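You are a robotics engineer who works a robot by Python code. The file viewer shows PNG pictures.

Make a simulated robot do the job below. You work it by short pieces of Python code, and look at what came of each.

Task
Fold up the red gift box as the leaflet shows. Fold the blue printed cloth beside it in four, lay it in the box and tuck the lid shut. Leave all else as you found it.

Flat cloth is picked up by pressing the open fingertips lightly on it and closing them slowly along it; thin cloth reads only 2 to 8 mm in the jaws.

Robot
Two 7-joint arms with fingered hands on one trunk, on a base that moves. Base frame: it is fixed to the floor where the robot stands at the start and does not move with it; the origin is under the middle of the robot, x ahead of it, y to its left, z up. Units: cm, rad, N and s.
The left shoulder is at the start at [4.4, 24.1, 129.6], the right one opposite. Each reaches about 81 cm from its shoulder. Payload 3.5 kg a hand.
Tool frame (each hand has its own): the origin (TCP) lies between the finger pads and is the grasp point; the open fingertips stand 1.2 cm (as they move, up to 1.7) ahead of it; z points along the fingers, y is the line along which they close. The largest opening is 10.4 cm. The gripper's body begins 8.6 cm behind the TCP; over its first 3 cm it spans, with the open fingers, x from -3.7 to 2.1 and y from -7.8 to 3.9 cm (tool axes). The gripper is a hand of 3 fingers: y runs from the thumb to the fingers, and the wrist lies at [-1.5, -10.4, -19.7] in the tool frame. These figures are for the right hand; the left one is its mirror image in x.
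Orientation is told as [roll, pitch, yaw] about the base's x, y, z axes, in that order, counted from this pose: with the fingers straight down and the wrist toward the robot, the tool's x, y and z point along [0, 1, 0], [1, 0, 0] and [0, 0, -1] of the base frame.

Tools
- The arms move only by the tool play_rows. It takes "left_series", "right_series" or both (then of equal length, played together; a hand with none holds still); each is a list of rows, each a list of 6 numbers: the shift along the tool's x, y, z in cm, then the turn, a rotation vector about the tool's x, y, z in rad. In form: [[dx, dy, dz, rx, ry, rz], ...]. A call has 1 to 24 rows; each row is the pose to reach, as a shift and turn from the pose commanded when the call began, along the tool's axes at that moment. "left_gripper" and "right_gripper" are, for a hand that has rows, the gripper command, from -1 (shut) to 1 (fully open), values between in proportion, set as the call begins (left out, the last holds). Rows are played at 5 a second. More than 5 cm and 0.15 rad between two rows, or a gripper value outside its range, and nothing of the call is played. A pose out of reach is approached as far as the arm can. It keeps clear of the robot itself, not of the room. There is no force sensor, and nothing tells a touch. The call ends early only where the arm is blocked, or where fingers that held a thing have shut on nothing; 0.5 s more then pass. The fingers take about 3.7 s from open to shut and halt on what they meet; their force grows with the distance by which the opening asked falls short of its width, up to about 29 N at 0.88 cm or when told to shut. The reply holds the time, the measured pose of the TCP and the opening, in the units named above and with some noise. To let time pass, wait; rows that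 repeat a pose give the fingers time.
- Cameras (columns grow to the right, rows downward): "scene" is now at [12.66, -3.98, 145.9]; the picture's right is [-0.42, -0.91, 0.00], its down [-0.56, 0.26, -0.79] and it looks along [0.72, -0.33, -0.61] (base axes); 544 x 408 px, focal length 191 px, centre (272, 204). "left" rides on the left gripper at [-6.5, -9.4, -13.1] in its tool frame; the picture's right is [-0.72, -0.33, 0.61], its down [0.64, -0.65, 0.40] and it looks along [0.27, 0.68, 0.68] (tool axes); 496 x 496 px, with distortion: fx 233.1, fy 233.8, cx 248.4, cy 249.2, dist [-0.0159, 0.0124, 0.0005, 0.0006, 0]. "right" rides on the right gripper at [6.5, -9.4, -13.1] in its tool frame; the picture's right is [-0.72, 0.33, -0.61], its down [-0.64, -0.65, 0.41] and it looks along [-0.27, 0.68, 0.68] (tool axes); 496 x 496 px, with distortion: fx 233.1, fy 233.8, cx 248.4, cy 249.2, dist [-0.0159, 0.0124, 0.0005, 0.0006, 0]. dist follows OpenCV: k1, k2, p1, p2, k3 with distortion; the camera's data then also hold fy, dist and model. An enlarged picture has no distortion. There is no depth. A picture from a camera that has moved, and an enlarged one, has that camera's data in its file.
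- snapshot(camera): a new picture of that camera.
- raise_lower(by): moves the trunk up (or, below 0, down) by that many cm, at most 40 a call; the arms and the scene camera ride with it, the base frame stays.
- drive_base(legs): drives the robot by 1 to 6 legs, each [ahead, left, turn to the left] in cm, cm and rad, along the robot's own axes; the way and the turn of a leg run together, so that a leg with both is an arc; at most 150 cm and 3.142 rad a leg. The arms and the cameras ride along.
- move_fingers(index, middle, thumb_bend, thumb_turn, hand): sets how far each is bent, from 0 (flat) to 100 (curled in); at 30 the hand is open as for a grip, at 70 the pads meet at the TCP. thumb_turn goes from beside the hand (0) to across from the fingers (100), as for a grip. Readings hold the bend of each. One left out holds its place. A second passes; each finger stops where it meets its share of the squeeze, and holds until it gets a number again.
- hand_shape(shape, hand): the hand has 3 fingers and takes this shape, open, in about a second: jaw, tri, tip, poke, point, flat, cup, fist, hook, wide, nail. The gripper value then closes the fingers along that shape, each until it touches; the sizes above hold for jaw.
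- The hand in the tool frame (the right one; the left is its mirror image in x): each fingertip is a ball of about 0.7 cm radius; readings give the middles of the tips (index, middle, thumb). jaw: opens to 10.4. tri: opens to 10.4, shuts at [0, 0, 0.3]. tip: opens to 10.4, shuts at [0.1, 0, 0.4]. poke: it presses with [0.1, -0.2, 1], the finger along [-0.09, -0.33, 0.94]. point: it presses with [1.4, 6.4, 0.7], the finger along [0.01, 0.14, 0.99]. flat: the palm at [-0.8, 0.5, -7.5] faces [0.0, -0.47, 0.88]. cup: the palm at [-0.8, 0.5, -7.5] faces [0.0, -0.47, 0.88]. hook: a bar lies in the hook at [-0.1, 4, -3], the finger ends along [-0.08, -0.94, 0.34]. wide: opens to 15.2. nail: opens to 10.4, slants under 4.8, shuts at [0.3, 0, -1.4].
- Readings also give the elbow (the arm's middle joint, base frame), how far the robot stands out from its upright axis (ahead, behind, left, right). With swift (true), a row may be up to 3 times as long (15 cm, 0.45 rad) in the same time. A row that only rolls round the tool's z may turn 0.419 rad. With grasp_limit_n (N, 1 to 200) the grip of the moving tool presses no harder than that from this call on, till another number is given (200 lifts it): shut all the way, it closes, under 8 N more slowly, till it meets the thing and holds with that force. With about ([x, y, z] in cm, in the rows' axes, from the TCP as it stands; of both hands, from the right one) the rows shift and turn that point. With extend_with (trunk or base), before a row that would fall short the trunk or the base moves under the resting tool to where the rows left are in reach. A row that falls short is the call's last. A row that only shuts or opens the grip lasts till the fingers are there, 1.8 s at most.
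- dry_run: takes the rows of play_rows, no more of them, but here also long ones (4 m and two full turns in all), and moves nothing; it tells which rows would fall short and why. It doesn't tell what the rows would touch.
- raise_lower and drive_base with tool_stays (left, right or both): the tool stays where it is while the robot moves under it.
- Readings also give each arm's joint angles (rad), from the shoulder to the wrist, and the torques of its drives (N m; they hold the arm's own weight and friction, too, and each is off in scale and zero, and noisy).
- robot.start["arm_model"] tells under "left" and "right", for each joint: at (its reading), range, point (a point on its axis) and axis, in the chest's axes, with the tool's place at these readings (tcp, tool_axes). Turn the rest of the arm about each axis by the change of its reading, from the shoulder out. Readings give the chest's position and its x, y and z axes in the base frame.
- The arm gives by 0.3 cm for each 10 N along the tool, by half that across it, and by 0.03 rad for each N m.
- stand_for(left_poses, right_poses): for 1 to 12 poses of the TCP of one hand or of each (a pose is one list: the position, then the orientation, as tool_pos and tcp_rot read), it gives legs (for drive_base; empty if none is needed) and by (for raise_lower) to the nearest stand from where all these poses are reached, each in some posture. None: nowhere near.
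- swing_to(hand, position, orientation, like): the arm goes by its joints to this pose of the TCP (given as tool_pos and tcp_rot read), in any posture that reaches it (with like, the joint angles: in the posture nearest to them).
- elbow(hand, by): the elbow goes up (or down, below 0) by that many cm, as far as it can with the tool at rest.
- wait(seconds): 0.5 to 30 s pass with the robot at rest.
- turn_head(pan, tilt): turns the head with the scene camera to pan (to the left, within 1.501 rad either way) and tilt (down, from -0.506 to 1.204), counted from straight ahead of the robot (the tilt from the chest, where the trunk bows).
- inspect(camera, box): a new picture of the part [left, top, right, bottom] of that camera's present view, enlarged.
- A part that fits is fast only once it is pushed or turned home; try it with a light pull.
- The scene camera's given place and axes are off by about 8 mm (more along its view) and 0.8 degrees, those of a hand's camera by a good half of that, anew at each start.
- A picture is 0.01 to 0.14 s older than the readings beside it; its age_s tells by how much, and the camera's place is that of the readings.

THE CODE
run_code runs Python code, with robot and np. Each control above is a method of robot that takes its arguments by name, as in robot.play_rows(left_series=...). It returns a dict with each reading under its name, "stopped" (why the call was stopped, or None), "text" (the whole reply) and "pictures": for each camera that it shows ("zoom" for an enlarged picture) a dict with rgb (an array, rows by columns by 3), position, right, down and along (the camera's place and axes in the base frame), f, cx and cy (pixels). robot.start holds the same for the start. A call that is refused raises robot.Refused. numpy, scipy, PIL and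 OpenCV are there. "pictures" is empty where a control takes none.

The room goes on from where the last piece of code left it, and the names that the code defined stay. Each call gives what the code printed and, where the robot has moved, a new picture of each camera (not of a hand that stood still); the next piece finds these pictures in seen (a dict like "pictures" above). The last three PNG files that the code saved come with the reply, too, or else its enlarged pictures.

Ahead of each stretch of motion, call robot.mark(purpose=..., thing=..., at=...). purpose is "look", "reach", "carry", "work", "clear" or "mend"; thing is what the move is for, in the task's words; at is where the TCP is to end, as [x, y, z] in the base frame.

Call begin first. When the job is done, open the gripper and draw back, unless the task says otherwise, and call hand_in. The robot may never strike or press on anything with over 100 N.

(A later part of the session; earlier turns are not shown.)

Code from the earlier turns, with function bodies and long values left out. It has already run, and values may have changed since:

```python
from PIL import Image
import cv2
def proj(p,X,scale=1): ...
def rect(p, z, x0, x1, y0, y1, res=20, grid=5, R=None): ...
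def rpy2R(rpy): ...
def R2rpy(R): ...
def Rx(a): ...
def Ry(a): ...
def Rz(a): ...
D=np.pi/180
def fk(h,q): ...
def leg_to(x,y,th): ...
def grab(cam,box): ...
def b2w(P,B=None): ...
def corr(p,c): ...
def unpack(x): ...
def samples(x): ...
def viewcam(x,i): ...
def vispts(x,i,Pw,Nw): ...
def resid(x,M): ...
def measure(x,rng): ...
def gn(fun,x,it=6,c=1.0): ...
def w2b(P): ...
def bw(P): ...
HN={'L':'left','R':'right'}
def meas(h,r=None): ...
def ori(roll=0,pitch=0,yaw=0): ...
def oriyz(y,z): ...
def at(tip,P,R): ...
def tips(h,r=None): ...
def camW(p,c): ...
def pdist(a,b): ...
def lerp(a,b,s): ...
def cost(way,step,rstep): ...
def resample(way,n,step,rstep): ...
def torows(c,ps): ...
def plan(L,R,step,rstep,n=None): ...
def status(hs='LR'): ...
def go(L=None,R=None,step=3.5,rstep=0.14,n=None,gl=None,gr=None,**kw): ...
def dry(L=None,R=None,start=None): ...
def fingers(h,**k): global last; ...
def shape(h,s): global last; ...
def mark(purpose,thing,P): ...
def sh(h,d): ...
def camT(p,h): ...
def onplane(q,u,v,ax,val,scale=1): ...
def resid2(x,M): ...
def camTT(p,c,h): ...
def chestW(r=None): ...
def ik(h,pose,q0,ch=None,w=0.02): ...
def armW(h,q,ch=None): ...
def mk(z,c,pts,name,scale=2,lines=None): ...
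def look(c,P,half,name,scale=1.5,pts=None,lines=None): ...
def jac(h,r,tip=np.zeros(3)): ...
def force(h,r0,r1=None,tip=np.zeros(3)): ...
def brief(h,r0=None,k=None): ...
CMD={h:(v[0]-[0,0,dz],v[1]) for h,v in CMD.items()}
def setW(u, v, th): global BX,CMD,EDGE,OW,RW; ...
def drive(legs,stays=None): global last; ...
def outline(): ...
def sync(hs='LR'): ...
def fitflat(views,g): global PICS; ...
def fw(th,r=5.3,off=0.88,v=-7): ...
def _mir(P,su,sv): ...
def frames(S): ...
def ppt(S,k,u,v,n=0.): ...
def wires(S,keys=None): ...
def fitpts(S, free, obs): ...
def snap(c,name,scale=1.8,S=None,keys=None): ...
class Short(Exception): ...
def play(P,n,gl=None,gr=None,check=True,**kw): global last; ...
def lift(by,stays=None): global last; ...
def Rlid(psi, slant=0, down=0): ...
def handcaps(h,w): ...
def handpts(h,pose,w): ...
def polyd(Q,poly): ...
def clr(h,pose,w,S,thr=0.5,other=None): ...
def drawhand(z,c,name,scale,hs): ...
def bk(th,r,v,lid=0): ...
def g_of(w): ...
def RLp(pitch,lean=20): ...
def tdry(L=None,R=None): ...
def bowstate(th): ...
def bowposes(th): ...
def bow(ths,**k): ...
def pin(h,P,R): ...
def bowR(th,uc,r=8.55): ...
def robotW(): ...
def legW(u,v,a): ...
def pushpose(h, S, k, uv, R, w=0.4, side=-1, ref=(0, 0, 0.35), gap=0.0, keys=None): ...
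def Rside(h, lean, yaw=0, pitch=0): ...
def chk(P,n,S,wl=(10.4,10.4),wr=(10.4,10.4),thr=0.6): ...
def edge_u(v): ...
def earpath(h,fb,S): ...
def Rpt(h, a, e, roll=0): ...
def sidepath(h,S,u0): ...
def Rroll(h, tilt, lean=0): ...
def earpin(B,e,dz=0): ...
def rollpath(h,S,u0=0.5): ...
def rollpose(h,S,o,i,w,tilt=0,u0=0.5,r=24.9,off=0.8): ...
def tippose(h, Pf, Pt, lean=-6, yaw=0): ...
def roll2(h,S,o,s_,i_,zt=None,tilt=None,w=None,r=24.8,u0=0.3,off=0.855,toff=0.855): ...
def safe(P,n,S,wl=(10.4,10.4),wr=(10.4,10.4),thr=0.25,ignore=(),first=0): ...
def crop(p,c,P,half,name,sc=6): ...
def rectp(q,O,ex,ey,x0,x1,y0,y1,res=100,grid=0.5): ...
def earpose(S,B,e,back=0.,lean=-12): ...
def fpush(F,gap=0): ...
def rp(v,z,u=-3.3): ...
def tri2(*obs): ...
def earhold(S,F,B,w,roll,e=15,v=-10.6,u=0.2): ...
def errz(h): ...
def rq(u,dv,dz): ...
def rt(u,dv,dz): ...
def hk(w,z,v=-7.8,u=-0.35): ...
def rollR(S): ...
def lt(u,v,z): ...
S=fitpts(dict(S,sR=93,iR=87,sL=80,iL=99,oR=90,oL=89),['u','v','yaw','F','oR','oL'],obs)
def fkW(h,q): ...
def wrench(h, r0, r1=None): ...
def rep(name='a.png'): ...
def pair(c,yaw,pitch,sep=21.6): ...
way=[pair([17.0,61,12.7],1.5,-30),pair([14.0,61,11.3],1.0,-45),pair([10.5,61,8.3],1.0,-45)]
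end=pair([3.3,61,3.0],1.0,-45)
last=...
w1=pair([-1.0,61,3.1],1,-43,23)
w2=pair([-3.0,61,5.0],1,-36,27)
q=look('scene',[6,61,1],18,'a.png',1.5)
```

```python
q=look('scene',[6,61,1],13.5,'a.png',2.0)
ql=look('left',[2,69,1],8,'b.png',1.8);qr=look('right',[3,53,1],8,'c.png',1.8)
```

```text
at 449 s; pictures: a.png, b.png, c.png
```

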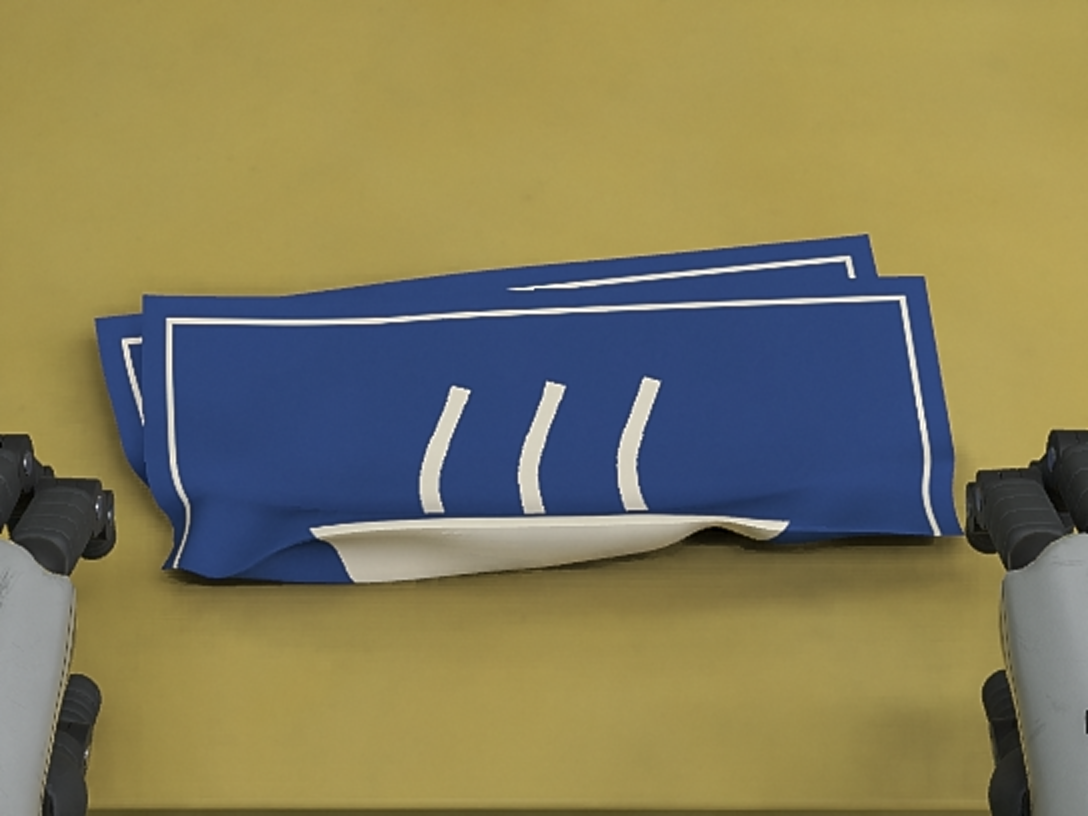

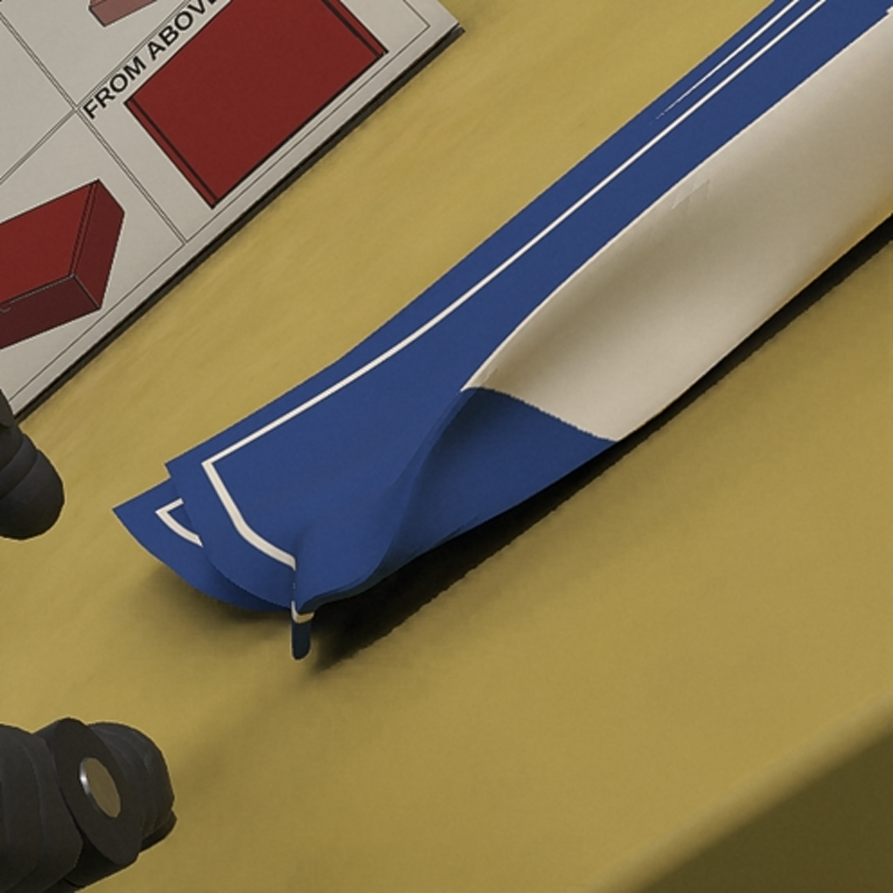

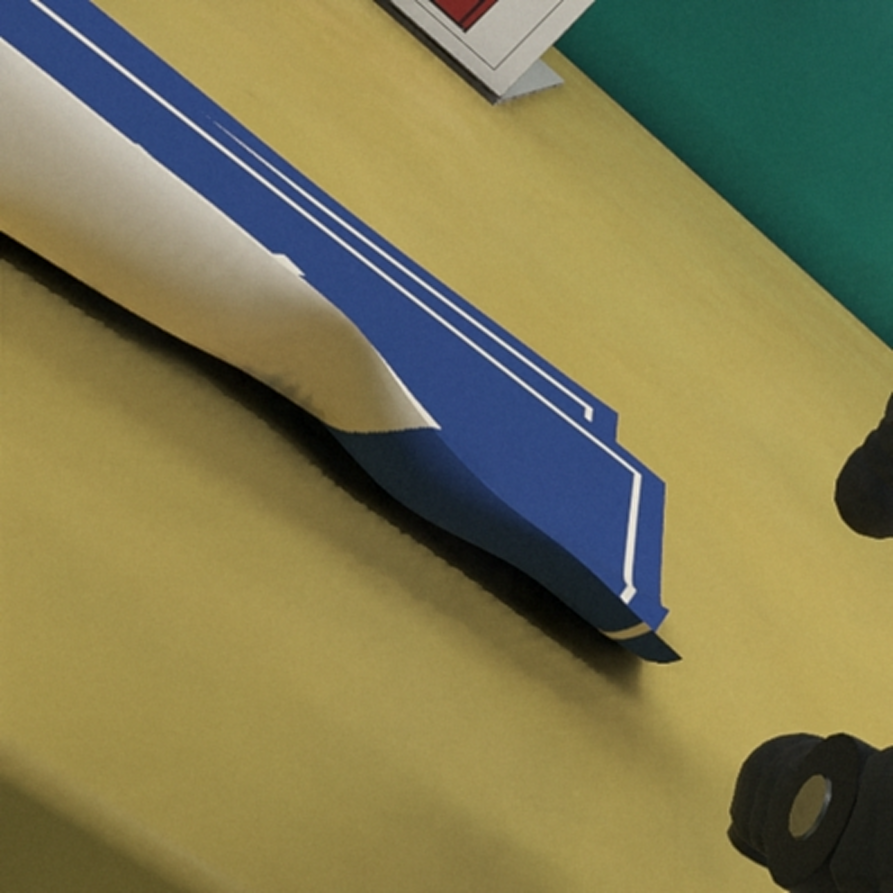

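```python
Hm=cv2.getPerspectiveTransform(np.float32([(208,152),(597,135),(183,521),(666,497)]),np.float32([(13.4,13.4),(13.4,-13.4),(-13.4,13.4),(-13.4,-13.4)]))
for nm_,px in dict(bowlTL=(292,287),bowlTR=(531,276),bowlML=(322,345),bowlBL=(380,372),steamTop=(412,186),steamBot=(412,264),NOODtop=(420,398),NOODbot=(420,440)).items():
    print(nm_,cv2.perspectiveTransform(np.float32([[px]]),Hm)[0,0].round(2))
print('bowlTL',tri2((q,2.0,(311,530)),(ql,1.8,(463,390))))
print('bowl low',tri2((q,2.0,(354,582)),(ql,1.8,(615,441))))
print('bowlTR',tri2((q,2.0,(789,521)),(qr,1.8,(440,429))))
print('top L',tri2((q,2.0,(143,294)),(ql,1.8,(165,464))),'bot L',tri2((q,2.0,(95,319)),(ql,1.8,(113,511))))
print('top R',tri2((q,2.0,(924,277)),(qr,1.8,(665,484))),'bot R',tri2((q,2.0,(868,235)),(qr,1.8,(618,413))))
print('fold L',tri2((q,2.0,(163,570)),(ql,1.8,(293,607))),'fold R',tri2((q,2.0,(963,535)),(qr,1.8,(655,633))))
```

```text
bowlTL [1.88 7.53]
bowlTR [ 1.88 -7.56]
bowlML [-2.48  5.67]
bowlBL [-4.56  2.21]
steamTop [ 9.61 -0.42]
steamBot [ 3.23 -0.1 ]
NOODtop [-6.44 -0.08]
NOODbot [-9.17  0.07]
bowlTL (array([ 1.18, 68.23,  1.99]), [0.06, 0.06])
bowl low (array([ 0.28, 67.02,  0.2 ]), [0.03, 0.03])
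bowlTR (array([ 1.91, 53.4 ,  1.65]), [0.01, 0.01])
top L (array([10.09, 74.77,  1.63]), [0.02, 0.02]) bot L (array([ 8.89, 76.18,  1.9 ]), [0.01, 0.01])
top R (array([12.3 , 48.02, -0.08]), [0.04, 0.04]) bot R (array([13.96, 49.88,  0.07]), [0.02, 0.02])
fold L (array([ 0.11, 72.65,  1.3 ]), [0.23, 0.23]) fold R (array([ 1.8 , 48.17,  1.18]), [0.27, 0.27])
at 449 s; pictures: none, as the robot has not moved
```

```python
def tdry2(L=None,R=None):
    a={}
    for h,w in (('L',L),('R',R)):
        if w is not None:a[HN[h]+'_series']=torows(CMD[h],w)
    t=robot.dry_run(**a)['text'];print(t[:900])
for far in 'LR':
  for sep in (6.5,7.5):
    uN=3.2;uF=uN+sep
    pl_=np.array([uF if far=='L' else uN,62,1.3]);pr_=np.array([uN if far=='L' else uF,61.5,1.3])
    L_=(pl_,Rroll('L',0,0));R_=(pr_,Rroll('R',0,0))
    print(far,sep,clr('L',L_,9,S,1.5,('R',R_,9)))
    tdry2(L=[(pl_+[0,8,7],ori(0,-15,-45)),(pl_+[0,0,5],L_[1]),L_],R=[(pr_+[0,-8,7],ori(0,-15,45)),(pr_+[0,0,5],R_[1]),R_])
```

```text
L 6.5 {'table:i3': 0.3, 'table:m3': 0.2, 'table:t3': 0.3, 'hand:p1': 1.3}
every row is in reach
left fingertips at the last pose, as now bent (base frame): [[58.1, 35.0, 81.0], [59.8, 35.2, 81.0], [58.0, 39.9, 81.1]]
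right fingertips at the last pose, as now bent (base frame): [[51.1, 38.4, 81.0], [52.8, 38.6, 81.0], [52.4, 33.7, 81.1]]
L 7.5 {'table:i3': 0.3, 'table:m3': 0.2, 'table:t3': 0.3}
every row is in reach
left fingertips at the last pose, as now bent (base frame): [[59.1, 35.2, 81.0], [60.8, 35.3, 81.0], [59.0, 40.0, 81.1]]
right fingertips at the last pose, as now bent (base frame): [[51.1, 38.4, 81.0], [52.8, 38.6, 81.0], [52.4, 33.7, 81.1]]
R 6.5 {'table:i3': 0.3, 'table:m3': 0.2, 'table:t3': 0.3, 'hand:p2': 1.3}
every row is in reach
left fingertips at the last pose, as now bent (base frame): [[51.6, 34.2, 81.0], [53.3, 34.3, 81.0], [51.6, 39.0, 81.1]]
right fingertips at the last pose, as now bent (base frame): [[57.6, 39.3, 81.0], [59.2, 39.5, 81.0], [58.8, 34.6, 81.1]]
R 7.5 {'table:i3': 0.3, 'table:m3': 0.2, 'table:t3': 0.3}
every row is in reach
left fingertips at the last pose, as now bent (base frame): [[51.6, 34.2, 81.0], [53.3, 34.3, 81.0], [51.6, 39.0, 81.1]]
right fingertips at the last pose, as now bent (base frame): [[58.5, 39.4, 81.0], [60.2, 39.6, 81.0], [59.8, 34.7, 81.1]]
at 449 s; pictures: scene
```

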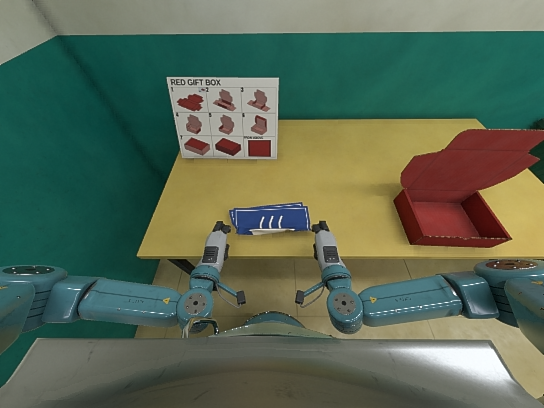

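```python
cy2=5.0
def Rv(h,tilt=0,lean=0,yaw=cy2): return Rz(yaw*D)@Rroll(h,tilt,lean)
pN=np.array([3.3,61.3,0]);pF=np.array([10.0,61.95,0])
wL=[(np.array([0.5,69.5,8.0]),ori(0,-14,-42)),(pN+[0,1.0,5.5],Rv('L',0,-1,2)),(pN+[0,0,3.6],Rv('L'))]
wR=[(np.array([6.0,53.0,8.0]),ori(0,-14,52)),(pF+[0,-1.0,5.5],Rv('R',0,0,2)),(pF+[0,0,2.4],Rv('R'))]
P,n=plan(wL,wR,3.0,0.13);print(n)
safe(P,n,S,wl=(3.3,8.5),wr=(3.3,8.5),thr=0.8)
mark('reach','blue printed cloth',wR[-1][0])
play(P,n,gl=g_of(8.5),gr=g_of(8.5))
status();r0=last
```

```text
15
L p [ 3.27 61.23  3.63] rpy [  0.   0. -85.] err [-0.03 -0.07  0.03] [ 0.1 -0.1 -0.2] w 8.66 [37.0, 37.0, 37.0, 98.0] 
   tips [[3.1, 56.3, 3.18], [4.74, 56.41, 3.16], [2.9, 66.33, 3.38]] q [1.75, 0.1, -2.54, 1.48, 0.22, 0.18, 1.37]
R p [ 9.98 61.93  2.37] rpy [ 0. -0. 95.] err [-0.02 -0.02 -0.03] [0.1 0.1 0.1] w 8.32 [38.0, 38.0, 38.0, 98.0] 
   tips [[8.95, 66.81, 1.93], [10.64, 66.91, 1.94], [10.44, 56.85, 2.13]] q [1.56, 0.01, -2.44, 0.92, -0.1, 0.62, 1.52]
at 452 s; pictures: scene, right, left
```

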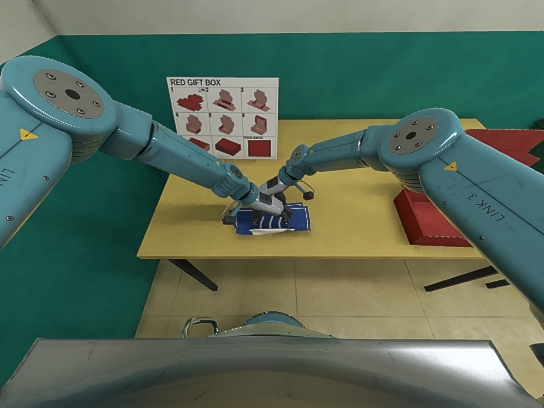

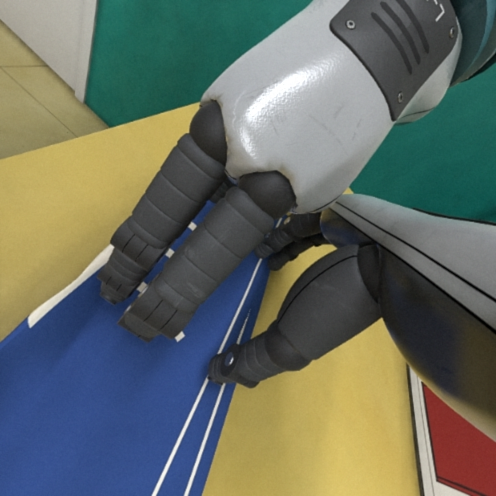

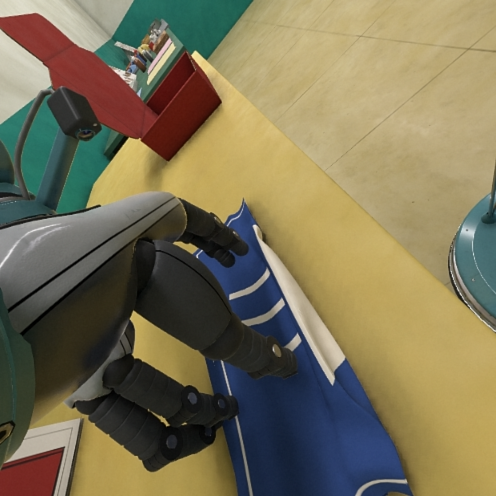

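```python
mark('reach','blue printed cloth',pF+[0,0,1.15])
go(L=[(pN+[0,0,1.15],Rv('L'))],R=[(pF+[0,0,1.15],Rv('R'))],n=3)
def rep(name='a.png'):
    print(last['t'],last['left_gripper_width'],last['right_gripper_width'],'L',wrench('L',r0),round(errz('L'),2),'R',wrench('R',r0),round(errz('R'),2))
    q=look('scene',[6,61,0],17,name,1.5);Image.fromarray(rect(q,0.3,-6,22,43,79,res=24,grid=5)).save(name)
rep();brief('L',r0);brief('R',r0)
a=look('left',pN+[2,0,0],9,'b.png',1.5);b=look('right',pF+[-2,0,0],9,'c.png',1.5)
```

```text
453.6 8.64 8.32 L [ 3.1 -4.7  0.3 -1.1] 0.03 R [ 6.1 -6.2  0.  -1.1] 0.01
L err [ 0.   -0.08  0.03] [-0.1 -0.1 -0.1] tips [[3.14, 56.29, 0.75], [4.78, 56.41, 0.73], [2.92, 66.33, 0.91]] [37.0, 38.0, 37.0, 98.0] F [ 0.2 -1.6 -1. ]
R err [-0.04  0.02  0.01] [ 0.2  0.1 -0. ] tips [[8.95, 66.85, 0.73], [10.63, 66.95, 0.73], [10.42, 56.88, 0.92]] [38.0, 38.0, 38.0, 98.0] F [-0.1  0.3  0.9]
at 454 s; pictures: scene, right, left, a.png, b.png, c.png
```

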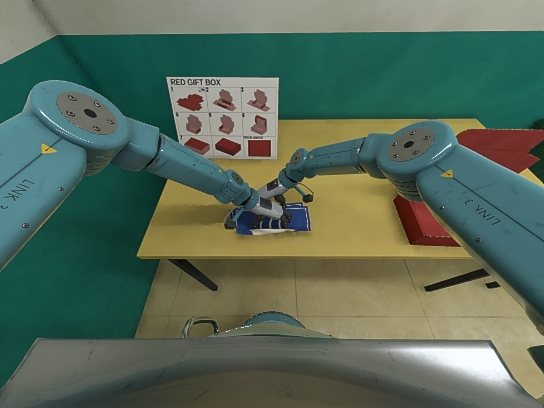

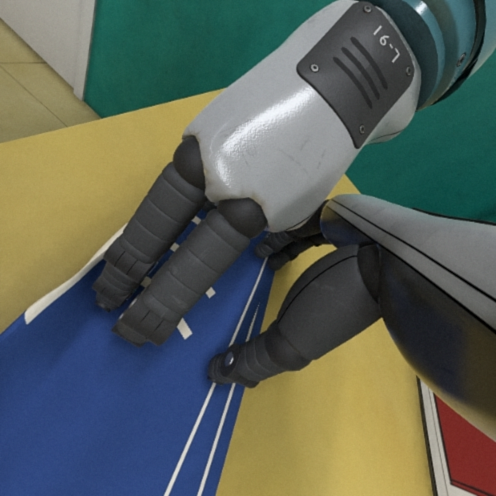

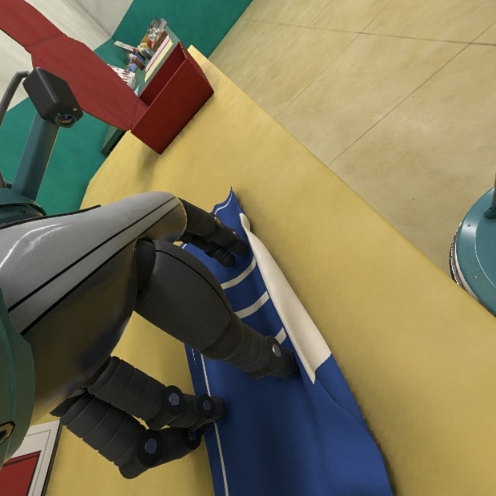

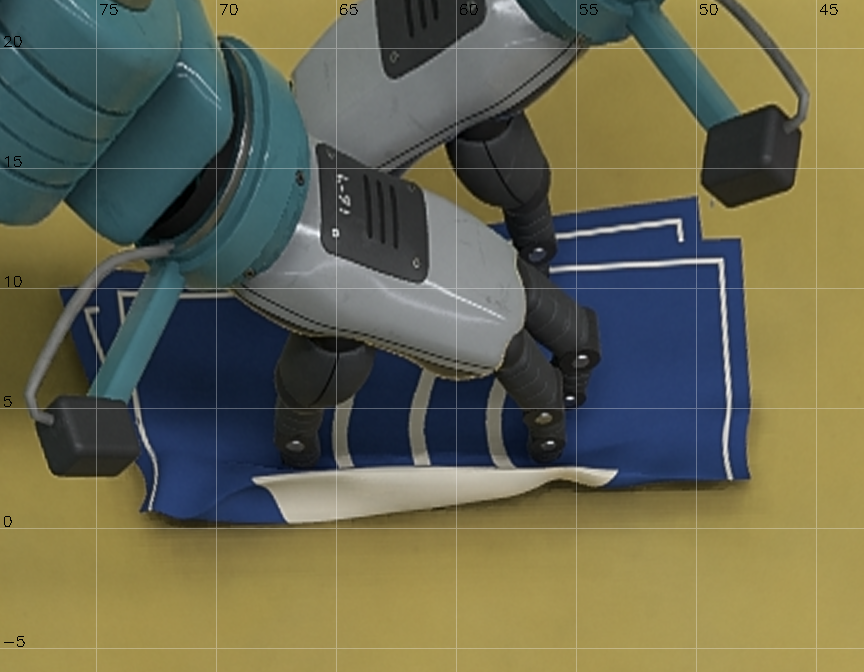

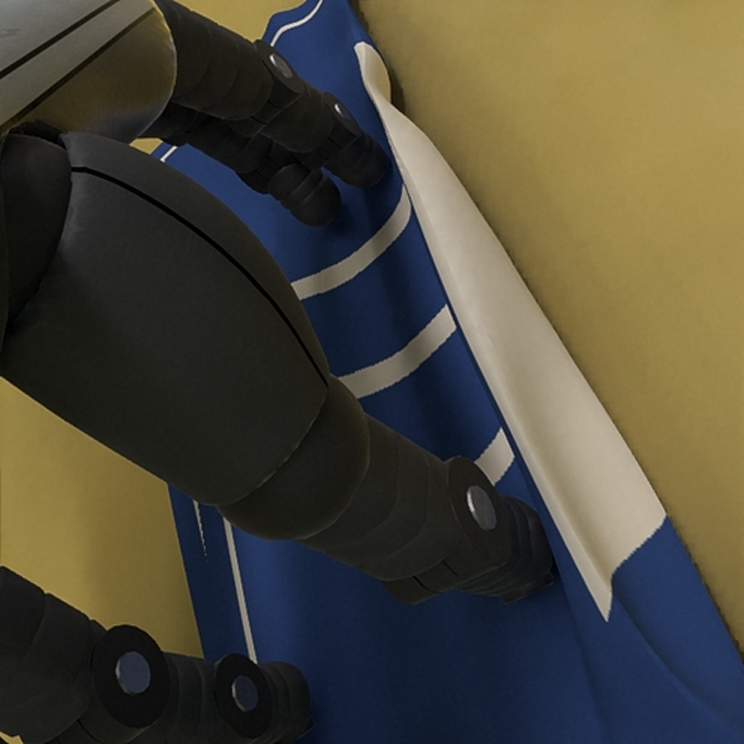

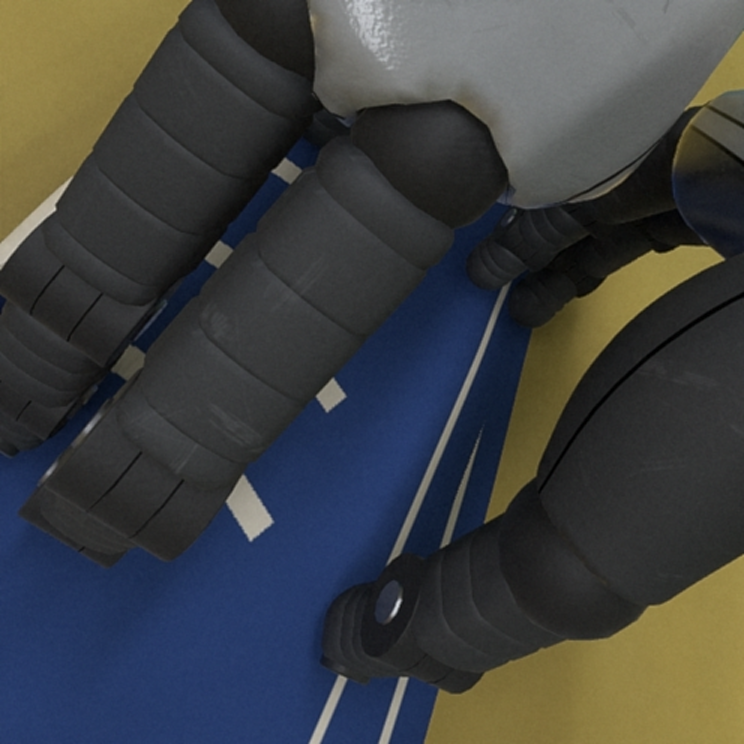

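```python
mark('work','blue printed cloth',pF+[0,0,1.0])
go(L=[(pN+[0,0,0.98],Rv('L'))],R=[(pF+[0,0,0.98],Rv('R'))],n=1)
print(wrench('L',r0),errz('L').round(2),wrench('R',r0),errz('R').round(2))
last=robot.play_rows(left_series=[[0]*6],right_series=[[0]*6],left_gripper=g_of(5.8),right_gripper=g_of(5.8))
rep()
a=look('left',pN+[2,0,0],9,'b.png',1.5);b=look('right',pF+[-2,0,0],9,'c.png',1.5)
```

```text
[ 2.6 -0.8  0.9 -0.7] 0.16 [ 3.9  0.5  0.1 -1. ] 0.13
455.7 2.56 3.28 L [ 22.  -24.    0.5  -0.5] 0.04 R [ 7.4 -6.   0.3 -0.6] 0.06
at 456 s; pictures: scene, right, left, a.png, b.png, c.png
```

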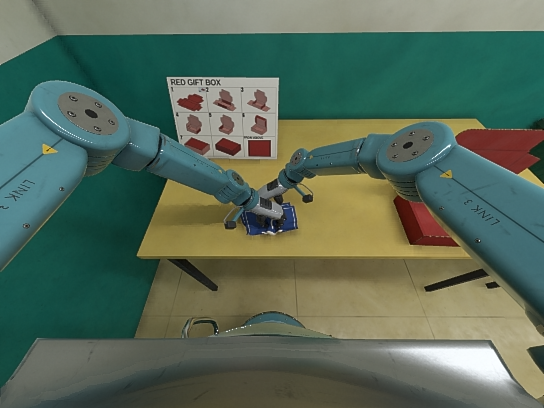

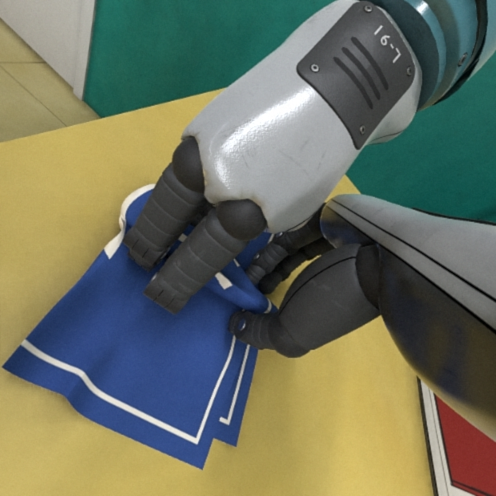

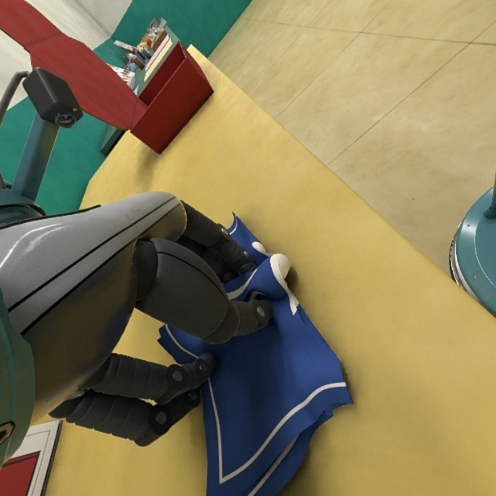

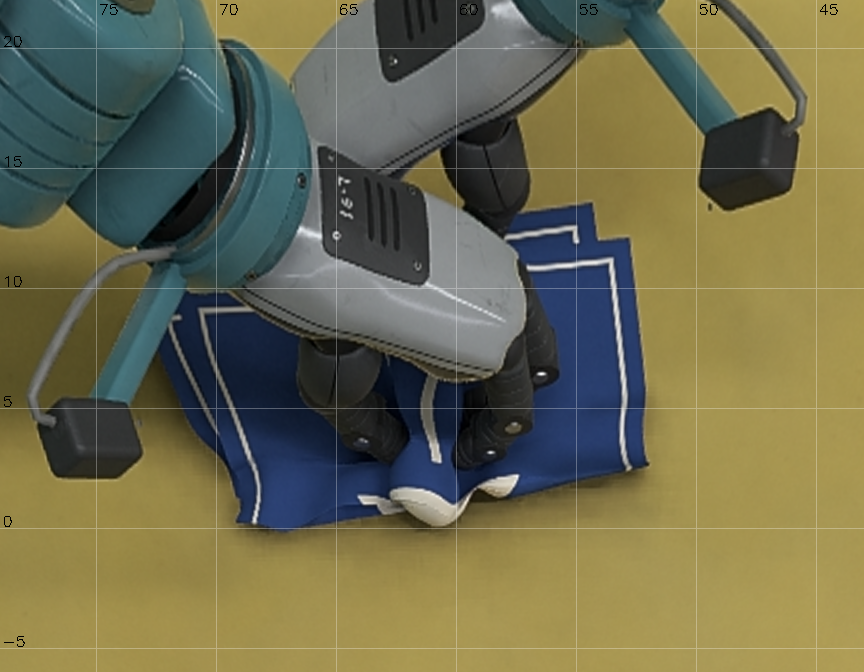

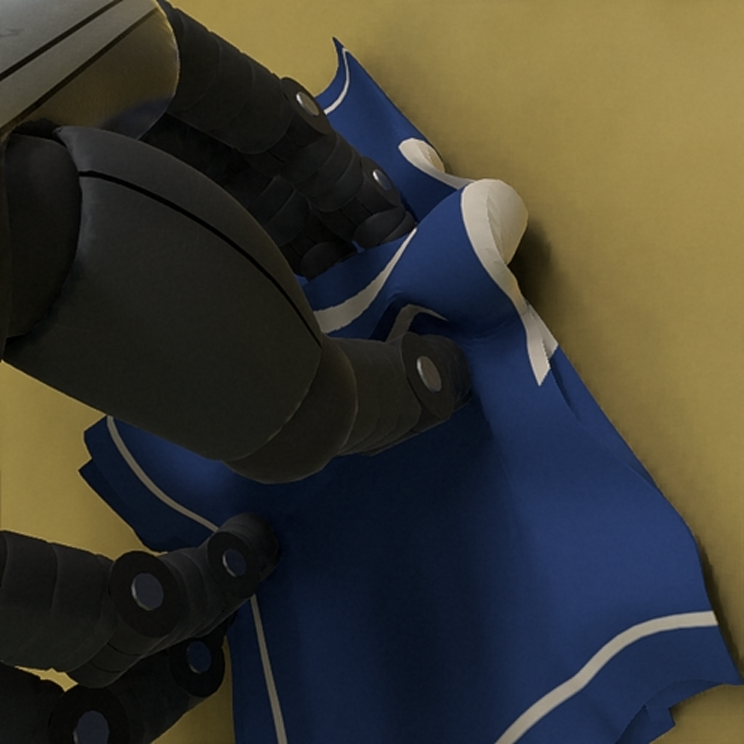

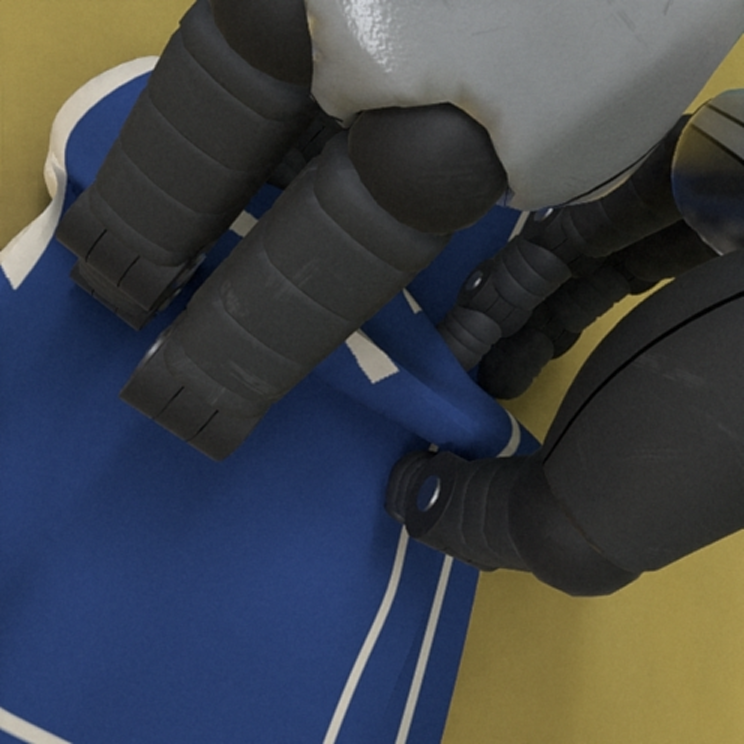

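```python
last=robot.play_rows(left_series=[[0]*6],right_series=[[0]*6],left_gripper=-1,right_gripper=-1,grasp_limit_n=16)
rep();print(last['left_fingertips'],last['right_fingertips'])
a=look('left',pN+[2,0,0],9,'b.png',1.5);b=look('right',pF+[-2,0,0],9,'c.png',1.5)
```

```text
457.3 1.22 1.56 L [ 6.8 -7.1  0.3 -0.5] 0.04 R [ 29.1 -27.9  -0.1  -1.5] 0.03
[[-0.64, 0.89, 0.29], [1.07, 0.93, 0.19], [-0.13, -0.55, 0.0]] [[0.58, 0.83, 0.12], [-1.02, 1.19, 0.26], [0.27, -0.57, 0.07]]
at 458 s; pictures: scene, right, left, a.png, b.png, c.png
```

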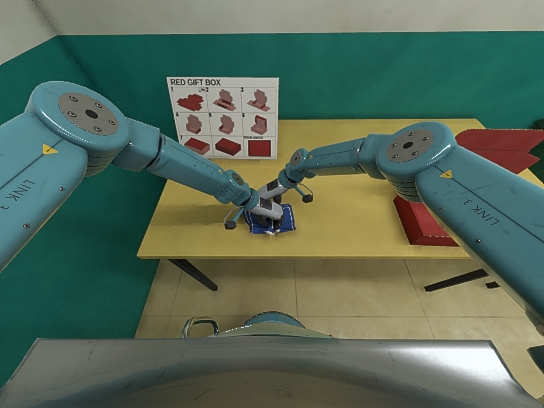

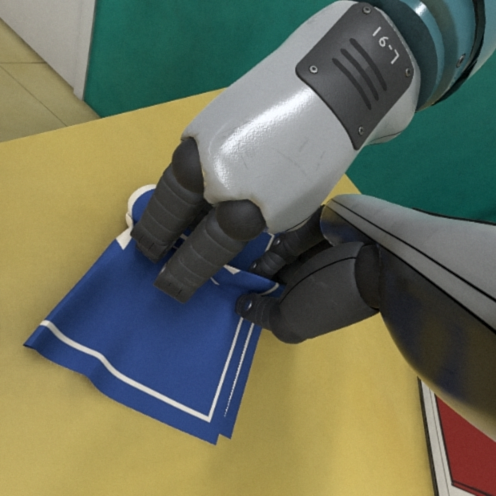

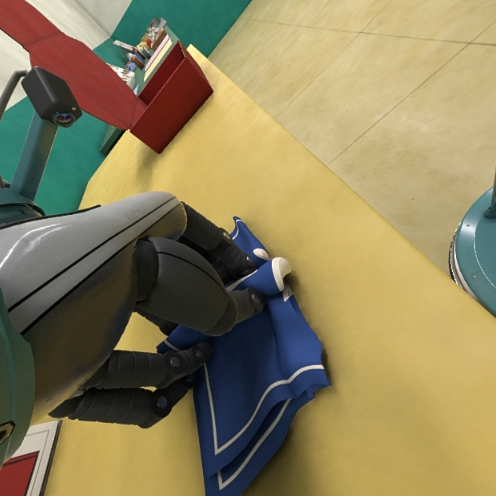

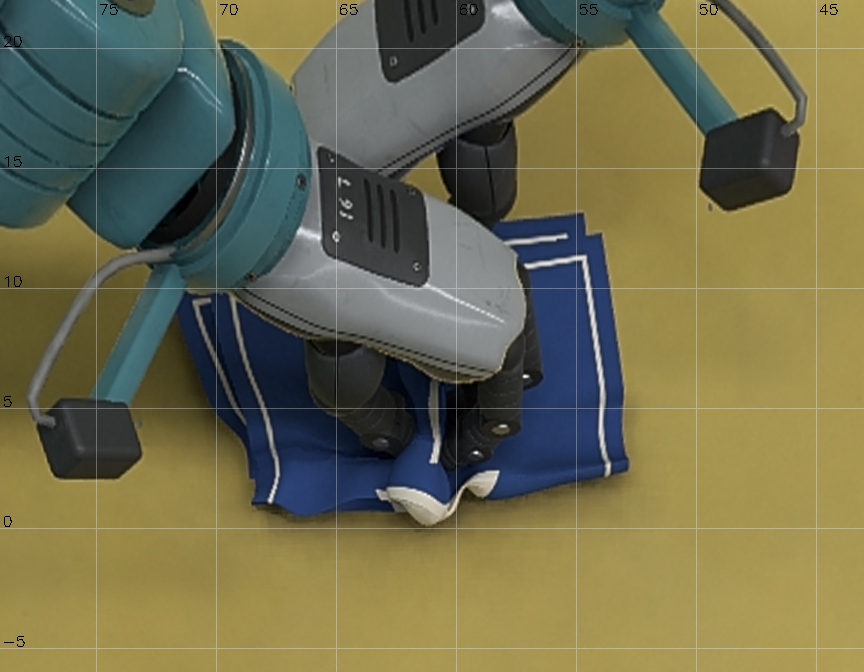

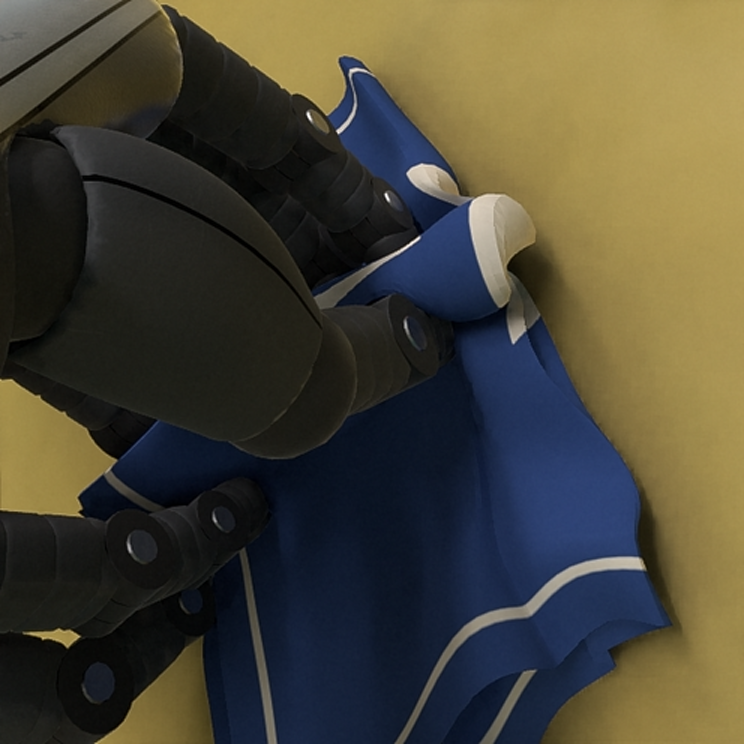

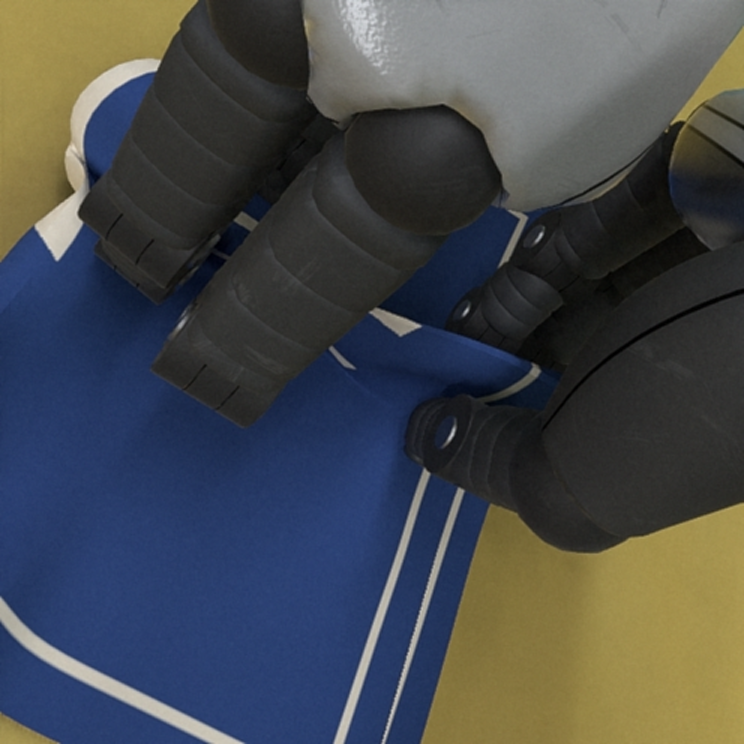

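```python
M0=(CMD['L'][0]+CMD['R'][0])/2;G0={h:(Rz(-cy2*D)@(CMD[h][0]-M0),Rz(-cy2*D)@CMD[h][1]) for h in 'LR'}
def duo(M,yaw,lean=0,tilt=0):
    Rr_=Rz(yaw*D)@Ry(lean*D)@Rx(tilt*D);M=np.array(M,float)
    return tuple((M+Rr_@G0[h][0],Rr_@G0[h][1]) for h in 'LR')
print(duo([6,61,10],0,-10)[1][1][:,2])
w1=duo([6.5,61.5,6],4);w2=duo([5.6,60.5,18.5],0,-3)
tdry(L=[w1[0],w2[0]],R=[w1[1],w2[1]])
mark('work','blue printed cloth',w2[1][0])
try: go(L=[w1[0],w2[0]],R=[w1[1],w2[1]],n=12)
except Short as e: print(e)
status()
q=look('scene',[6,61,13],12,'a.png',1.5)
ql=snap('left','b.png',1.5);qr=snap('right','c.png',1.5)
```

```text
[ 0.174  0.    -0.985]
every row is in reach
L p [ 2.14 60.37 18.35] rpy [  3.   0. -90.] err [-0.1  -0.1   0.03] [-0.   0.1  0. ] w 0.72 [70.0, 70.0, 68.0, 100.0] 
   tips [[1.58, 59.43, 18.02], [3.21, 59.68, 18.2], [2.01, 60.83, 18.29]] q [2.2, 0.1, -2.55, 1.78, 0.28, 0.26, 1.47]
R p [ 8.88 60.54 18.7 ] rpy [-3.  0. 90.] err [-0.08  0.01  0.02] [-0.   0.   0.1] w 0.44 [70.0, 70.0, 68.0, 100.0] 
   tips [[8.43, 61.29, 18.15], [9.98, 61.25, 18.58], [8.75, 59.84, 18.51]] q [1.94, 0.29, -2.23, 1.49, -0.63, 0.53, 2.15]
at 462 s; pictures: scene, right, left, a.png, b.png, c.png
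```

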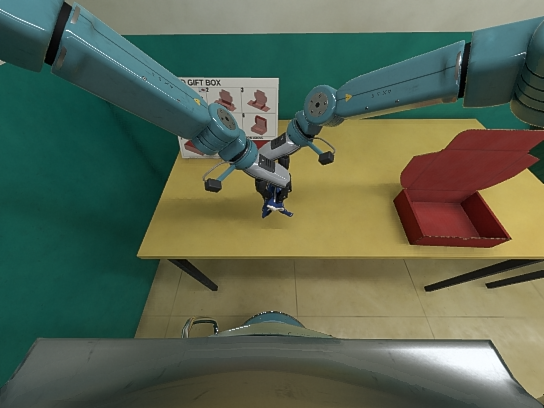

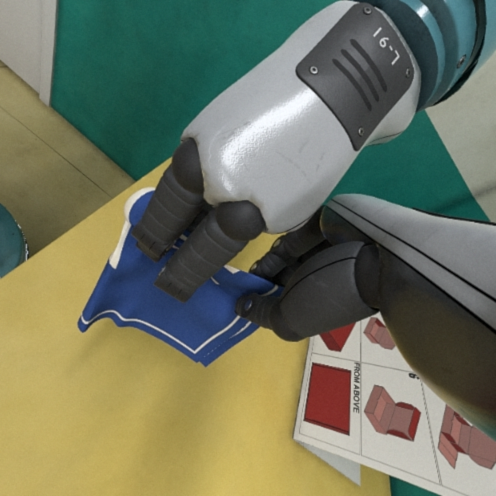

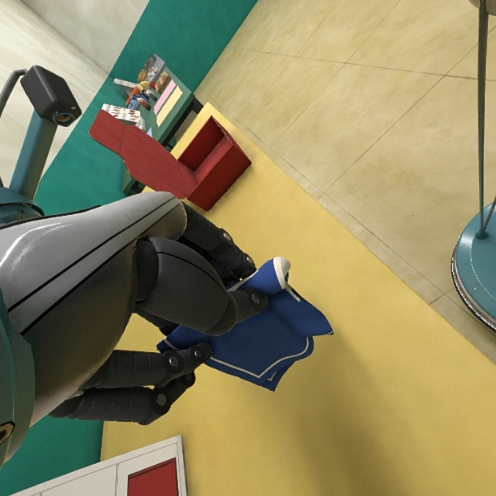

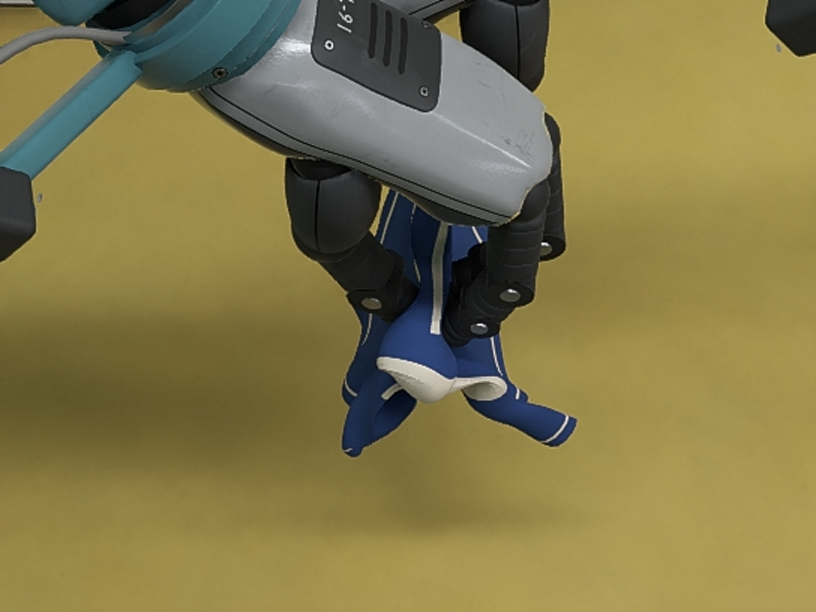

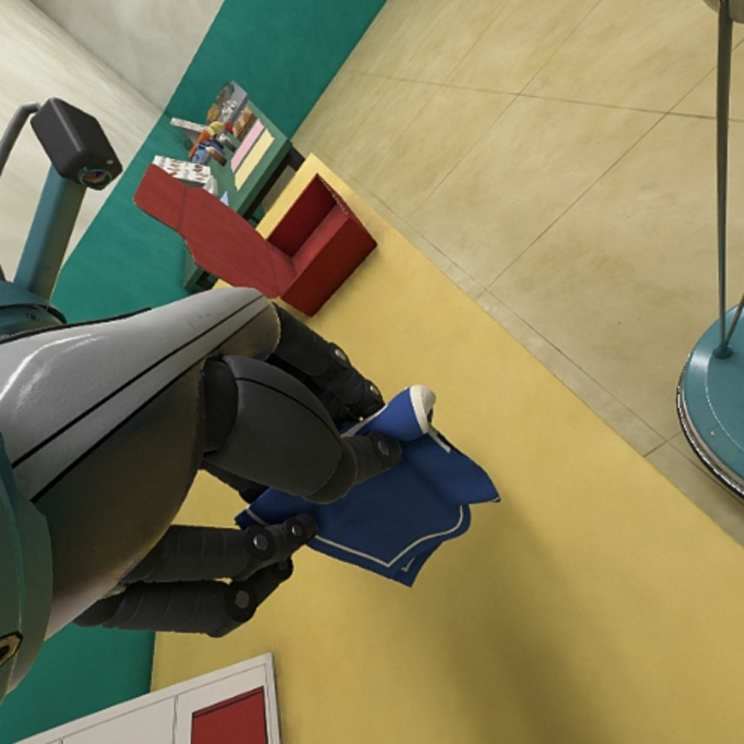

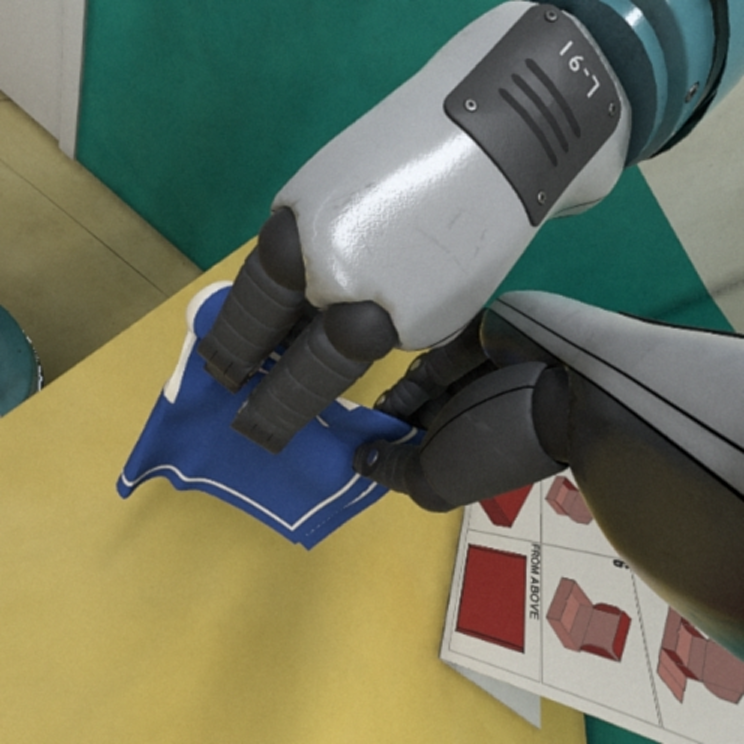

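```python
print('nearR',tri2((q,1.5,(570,430)),(qr,1.5,(121,493))))
print('nearL',tri2((q,1.5,(352,455)),(ql,1.5,(499,499))))
print('farR',tri2((q,1.5,(524,396)),(qr,1.5,(309,548))))
print('farL',tri2((q,1.5,(345,395)),(ql,1.5,(412,586))))
print('ridge near',tri2((q,1.5,(410,372)),(ql,1.5,(424,400))))
a=look('left',[5,61,14],7,'b.png',1.8);b=look('right',[5,60,14],7,'c.png',1.8)
```

```text
nearR (array([ 1.72, 54.83, 11.07]), [0.08, 0.08])
nearL (array([ 0.95, 63.22, 10.45]), [0.07, 0.07])
farR (array([ 9.76, 57.16,  7.23]), [3.55, 3.55])
farL (array([ 7.46, 64.03,  8.38]), [2.15, 2.15])
ridge near (array([-1.  , 60.9 , 19.14]), [0.04, 0.04])
at 462 s; pictures: b.png, c.png
```

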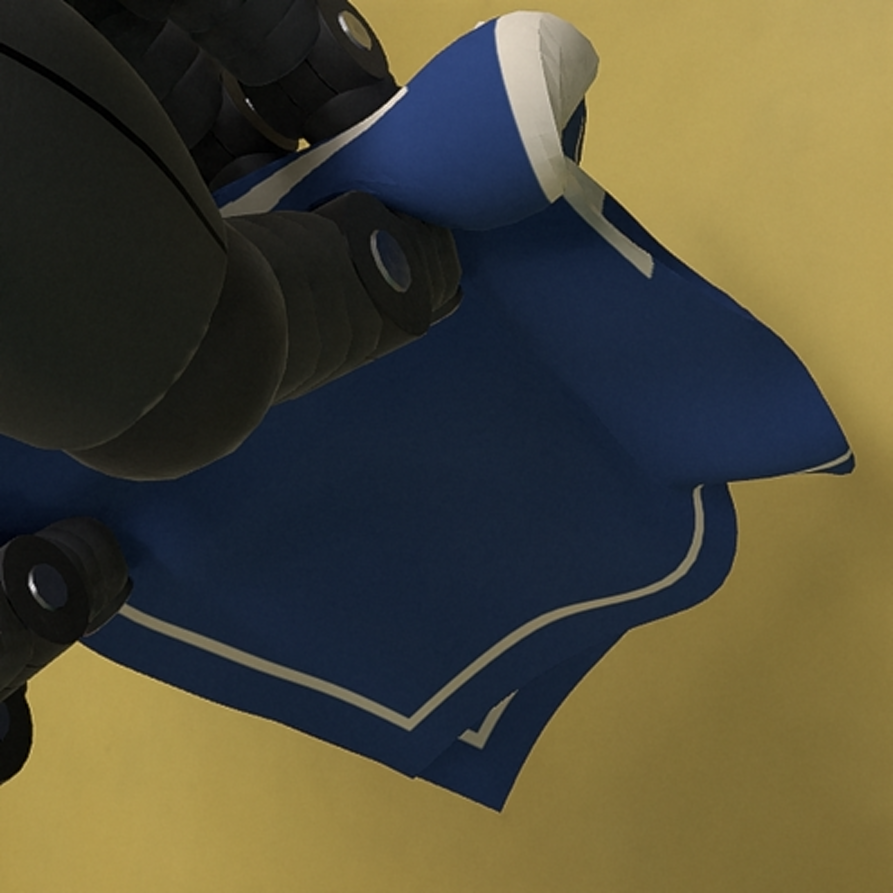

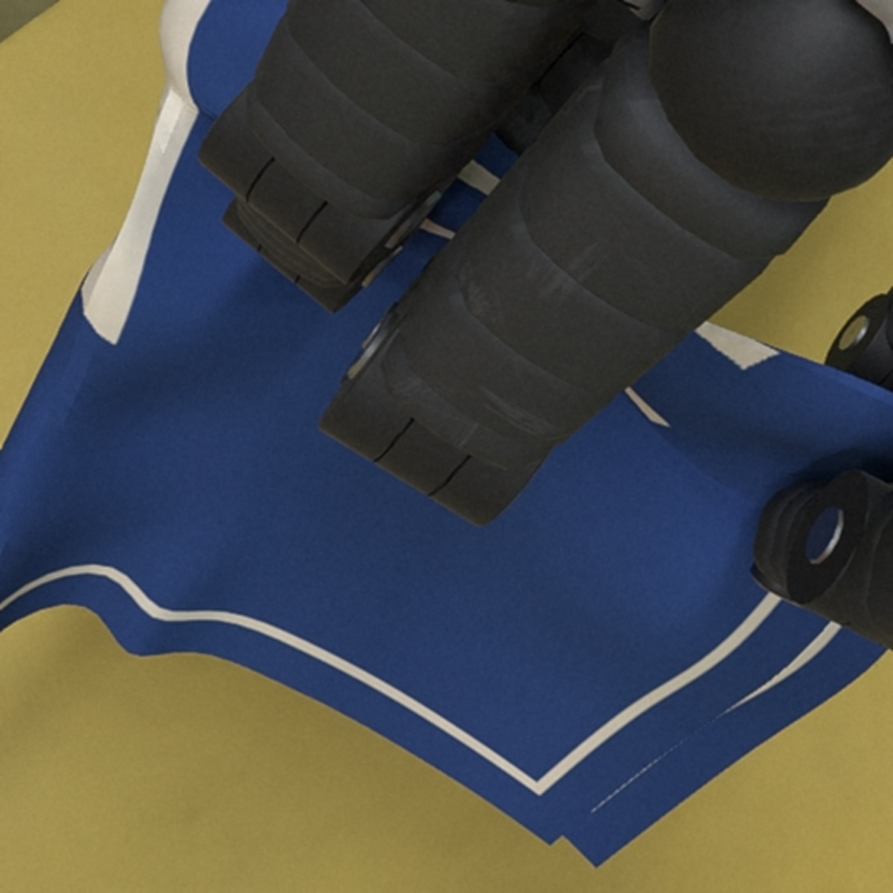

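```python
for dv in range(0,62,6):
    a=(CMD['L'][0]-[0,dv,0],CMD['L'][1]);b=(CMD['R'][0]-[0,dv,0],CMD['R'][1])
    x=clr('L',a,1,S,2.0);y=clr('R',b,1,S,2.0)
    if x or y: print(dv,x,y)
mark('carry','blue printed cloth',[9.2,2.3,18.7])
lg=legW(-40.2,3.5,-1.0*D);print(lg)
drive([lg])
print(robotW());status()
q=snap('scene','a.png',2.0,S)
```

```text
[0.1972056530489016, -56.98090690463708, -0.03495988676577512]
moved [  0.15 -57.32   0.  ] -2.15 None
(np.float64(-39.98096845106109), np.float64(3.30711233927587), np.float64(-0.019878965861287335))
L p [ 2.27  1.58 18.3 ] rpy [  3.   0. -92.] err [-0.09 -0.1  -0.02] [0.  0.1 0.1] w 0.72 [70.0, 70.0, 68.0, 100.0] 
   tips [[1.67, 0.66, 17.97], [3.31, 0.86, 18.15], [2.16, 2.05, 18.24]] q [2.2, 0.1, -2.55, 1.78, 0.28, 0.26, 1.47]
R p [ 9.    1.52 18.66] rpy [-3.  0. 88.] err [-0.08  0.03 -0.02] [0.  0.1 0.1] w 0.44 [70.0, 70.0, 68.0, 100.0] 
   tips [[8.58, 2.29, 18.11], [10.12, 2.19, 18.54], [8.85, 0.83, 18.47]] q [1.94, 0.29, -2.23, 1.49, -0.63, 0.53, 2.15]
at 465 s; pictures: scene, right, left, a.png
```

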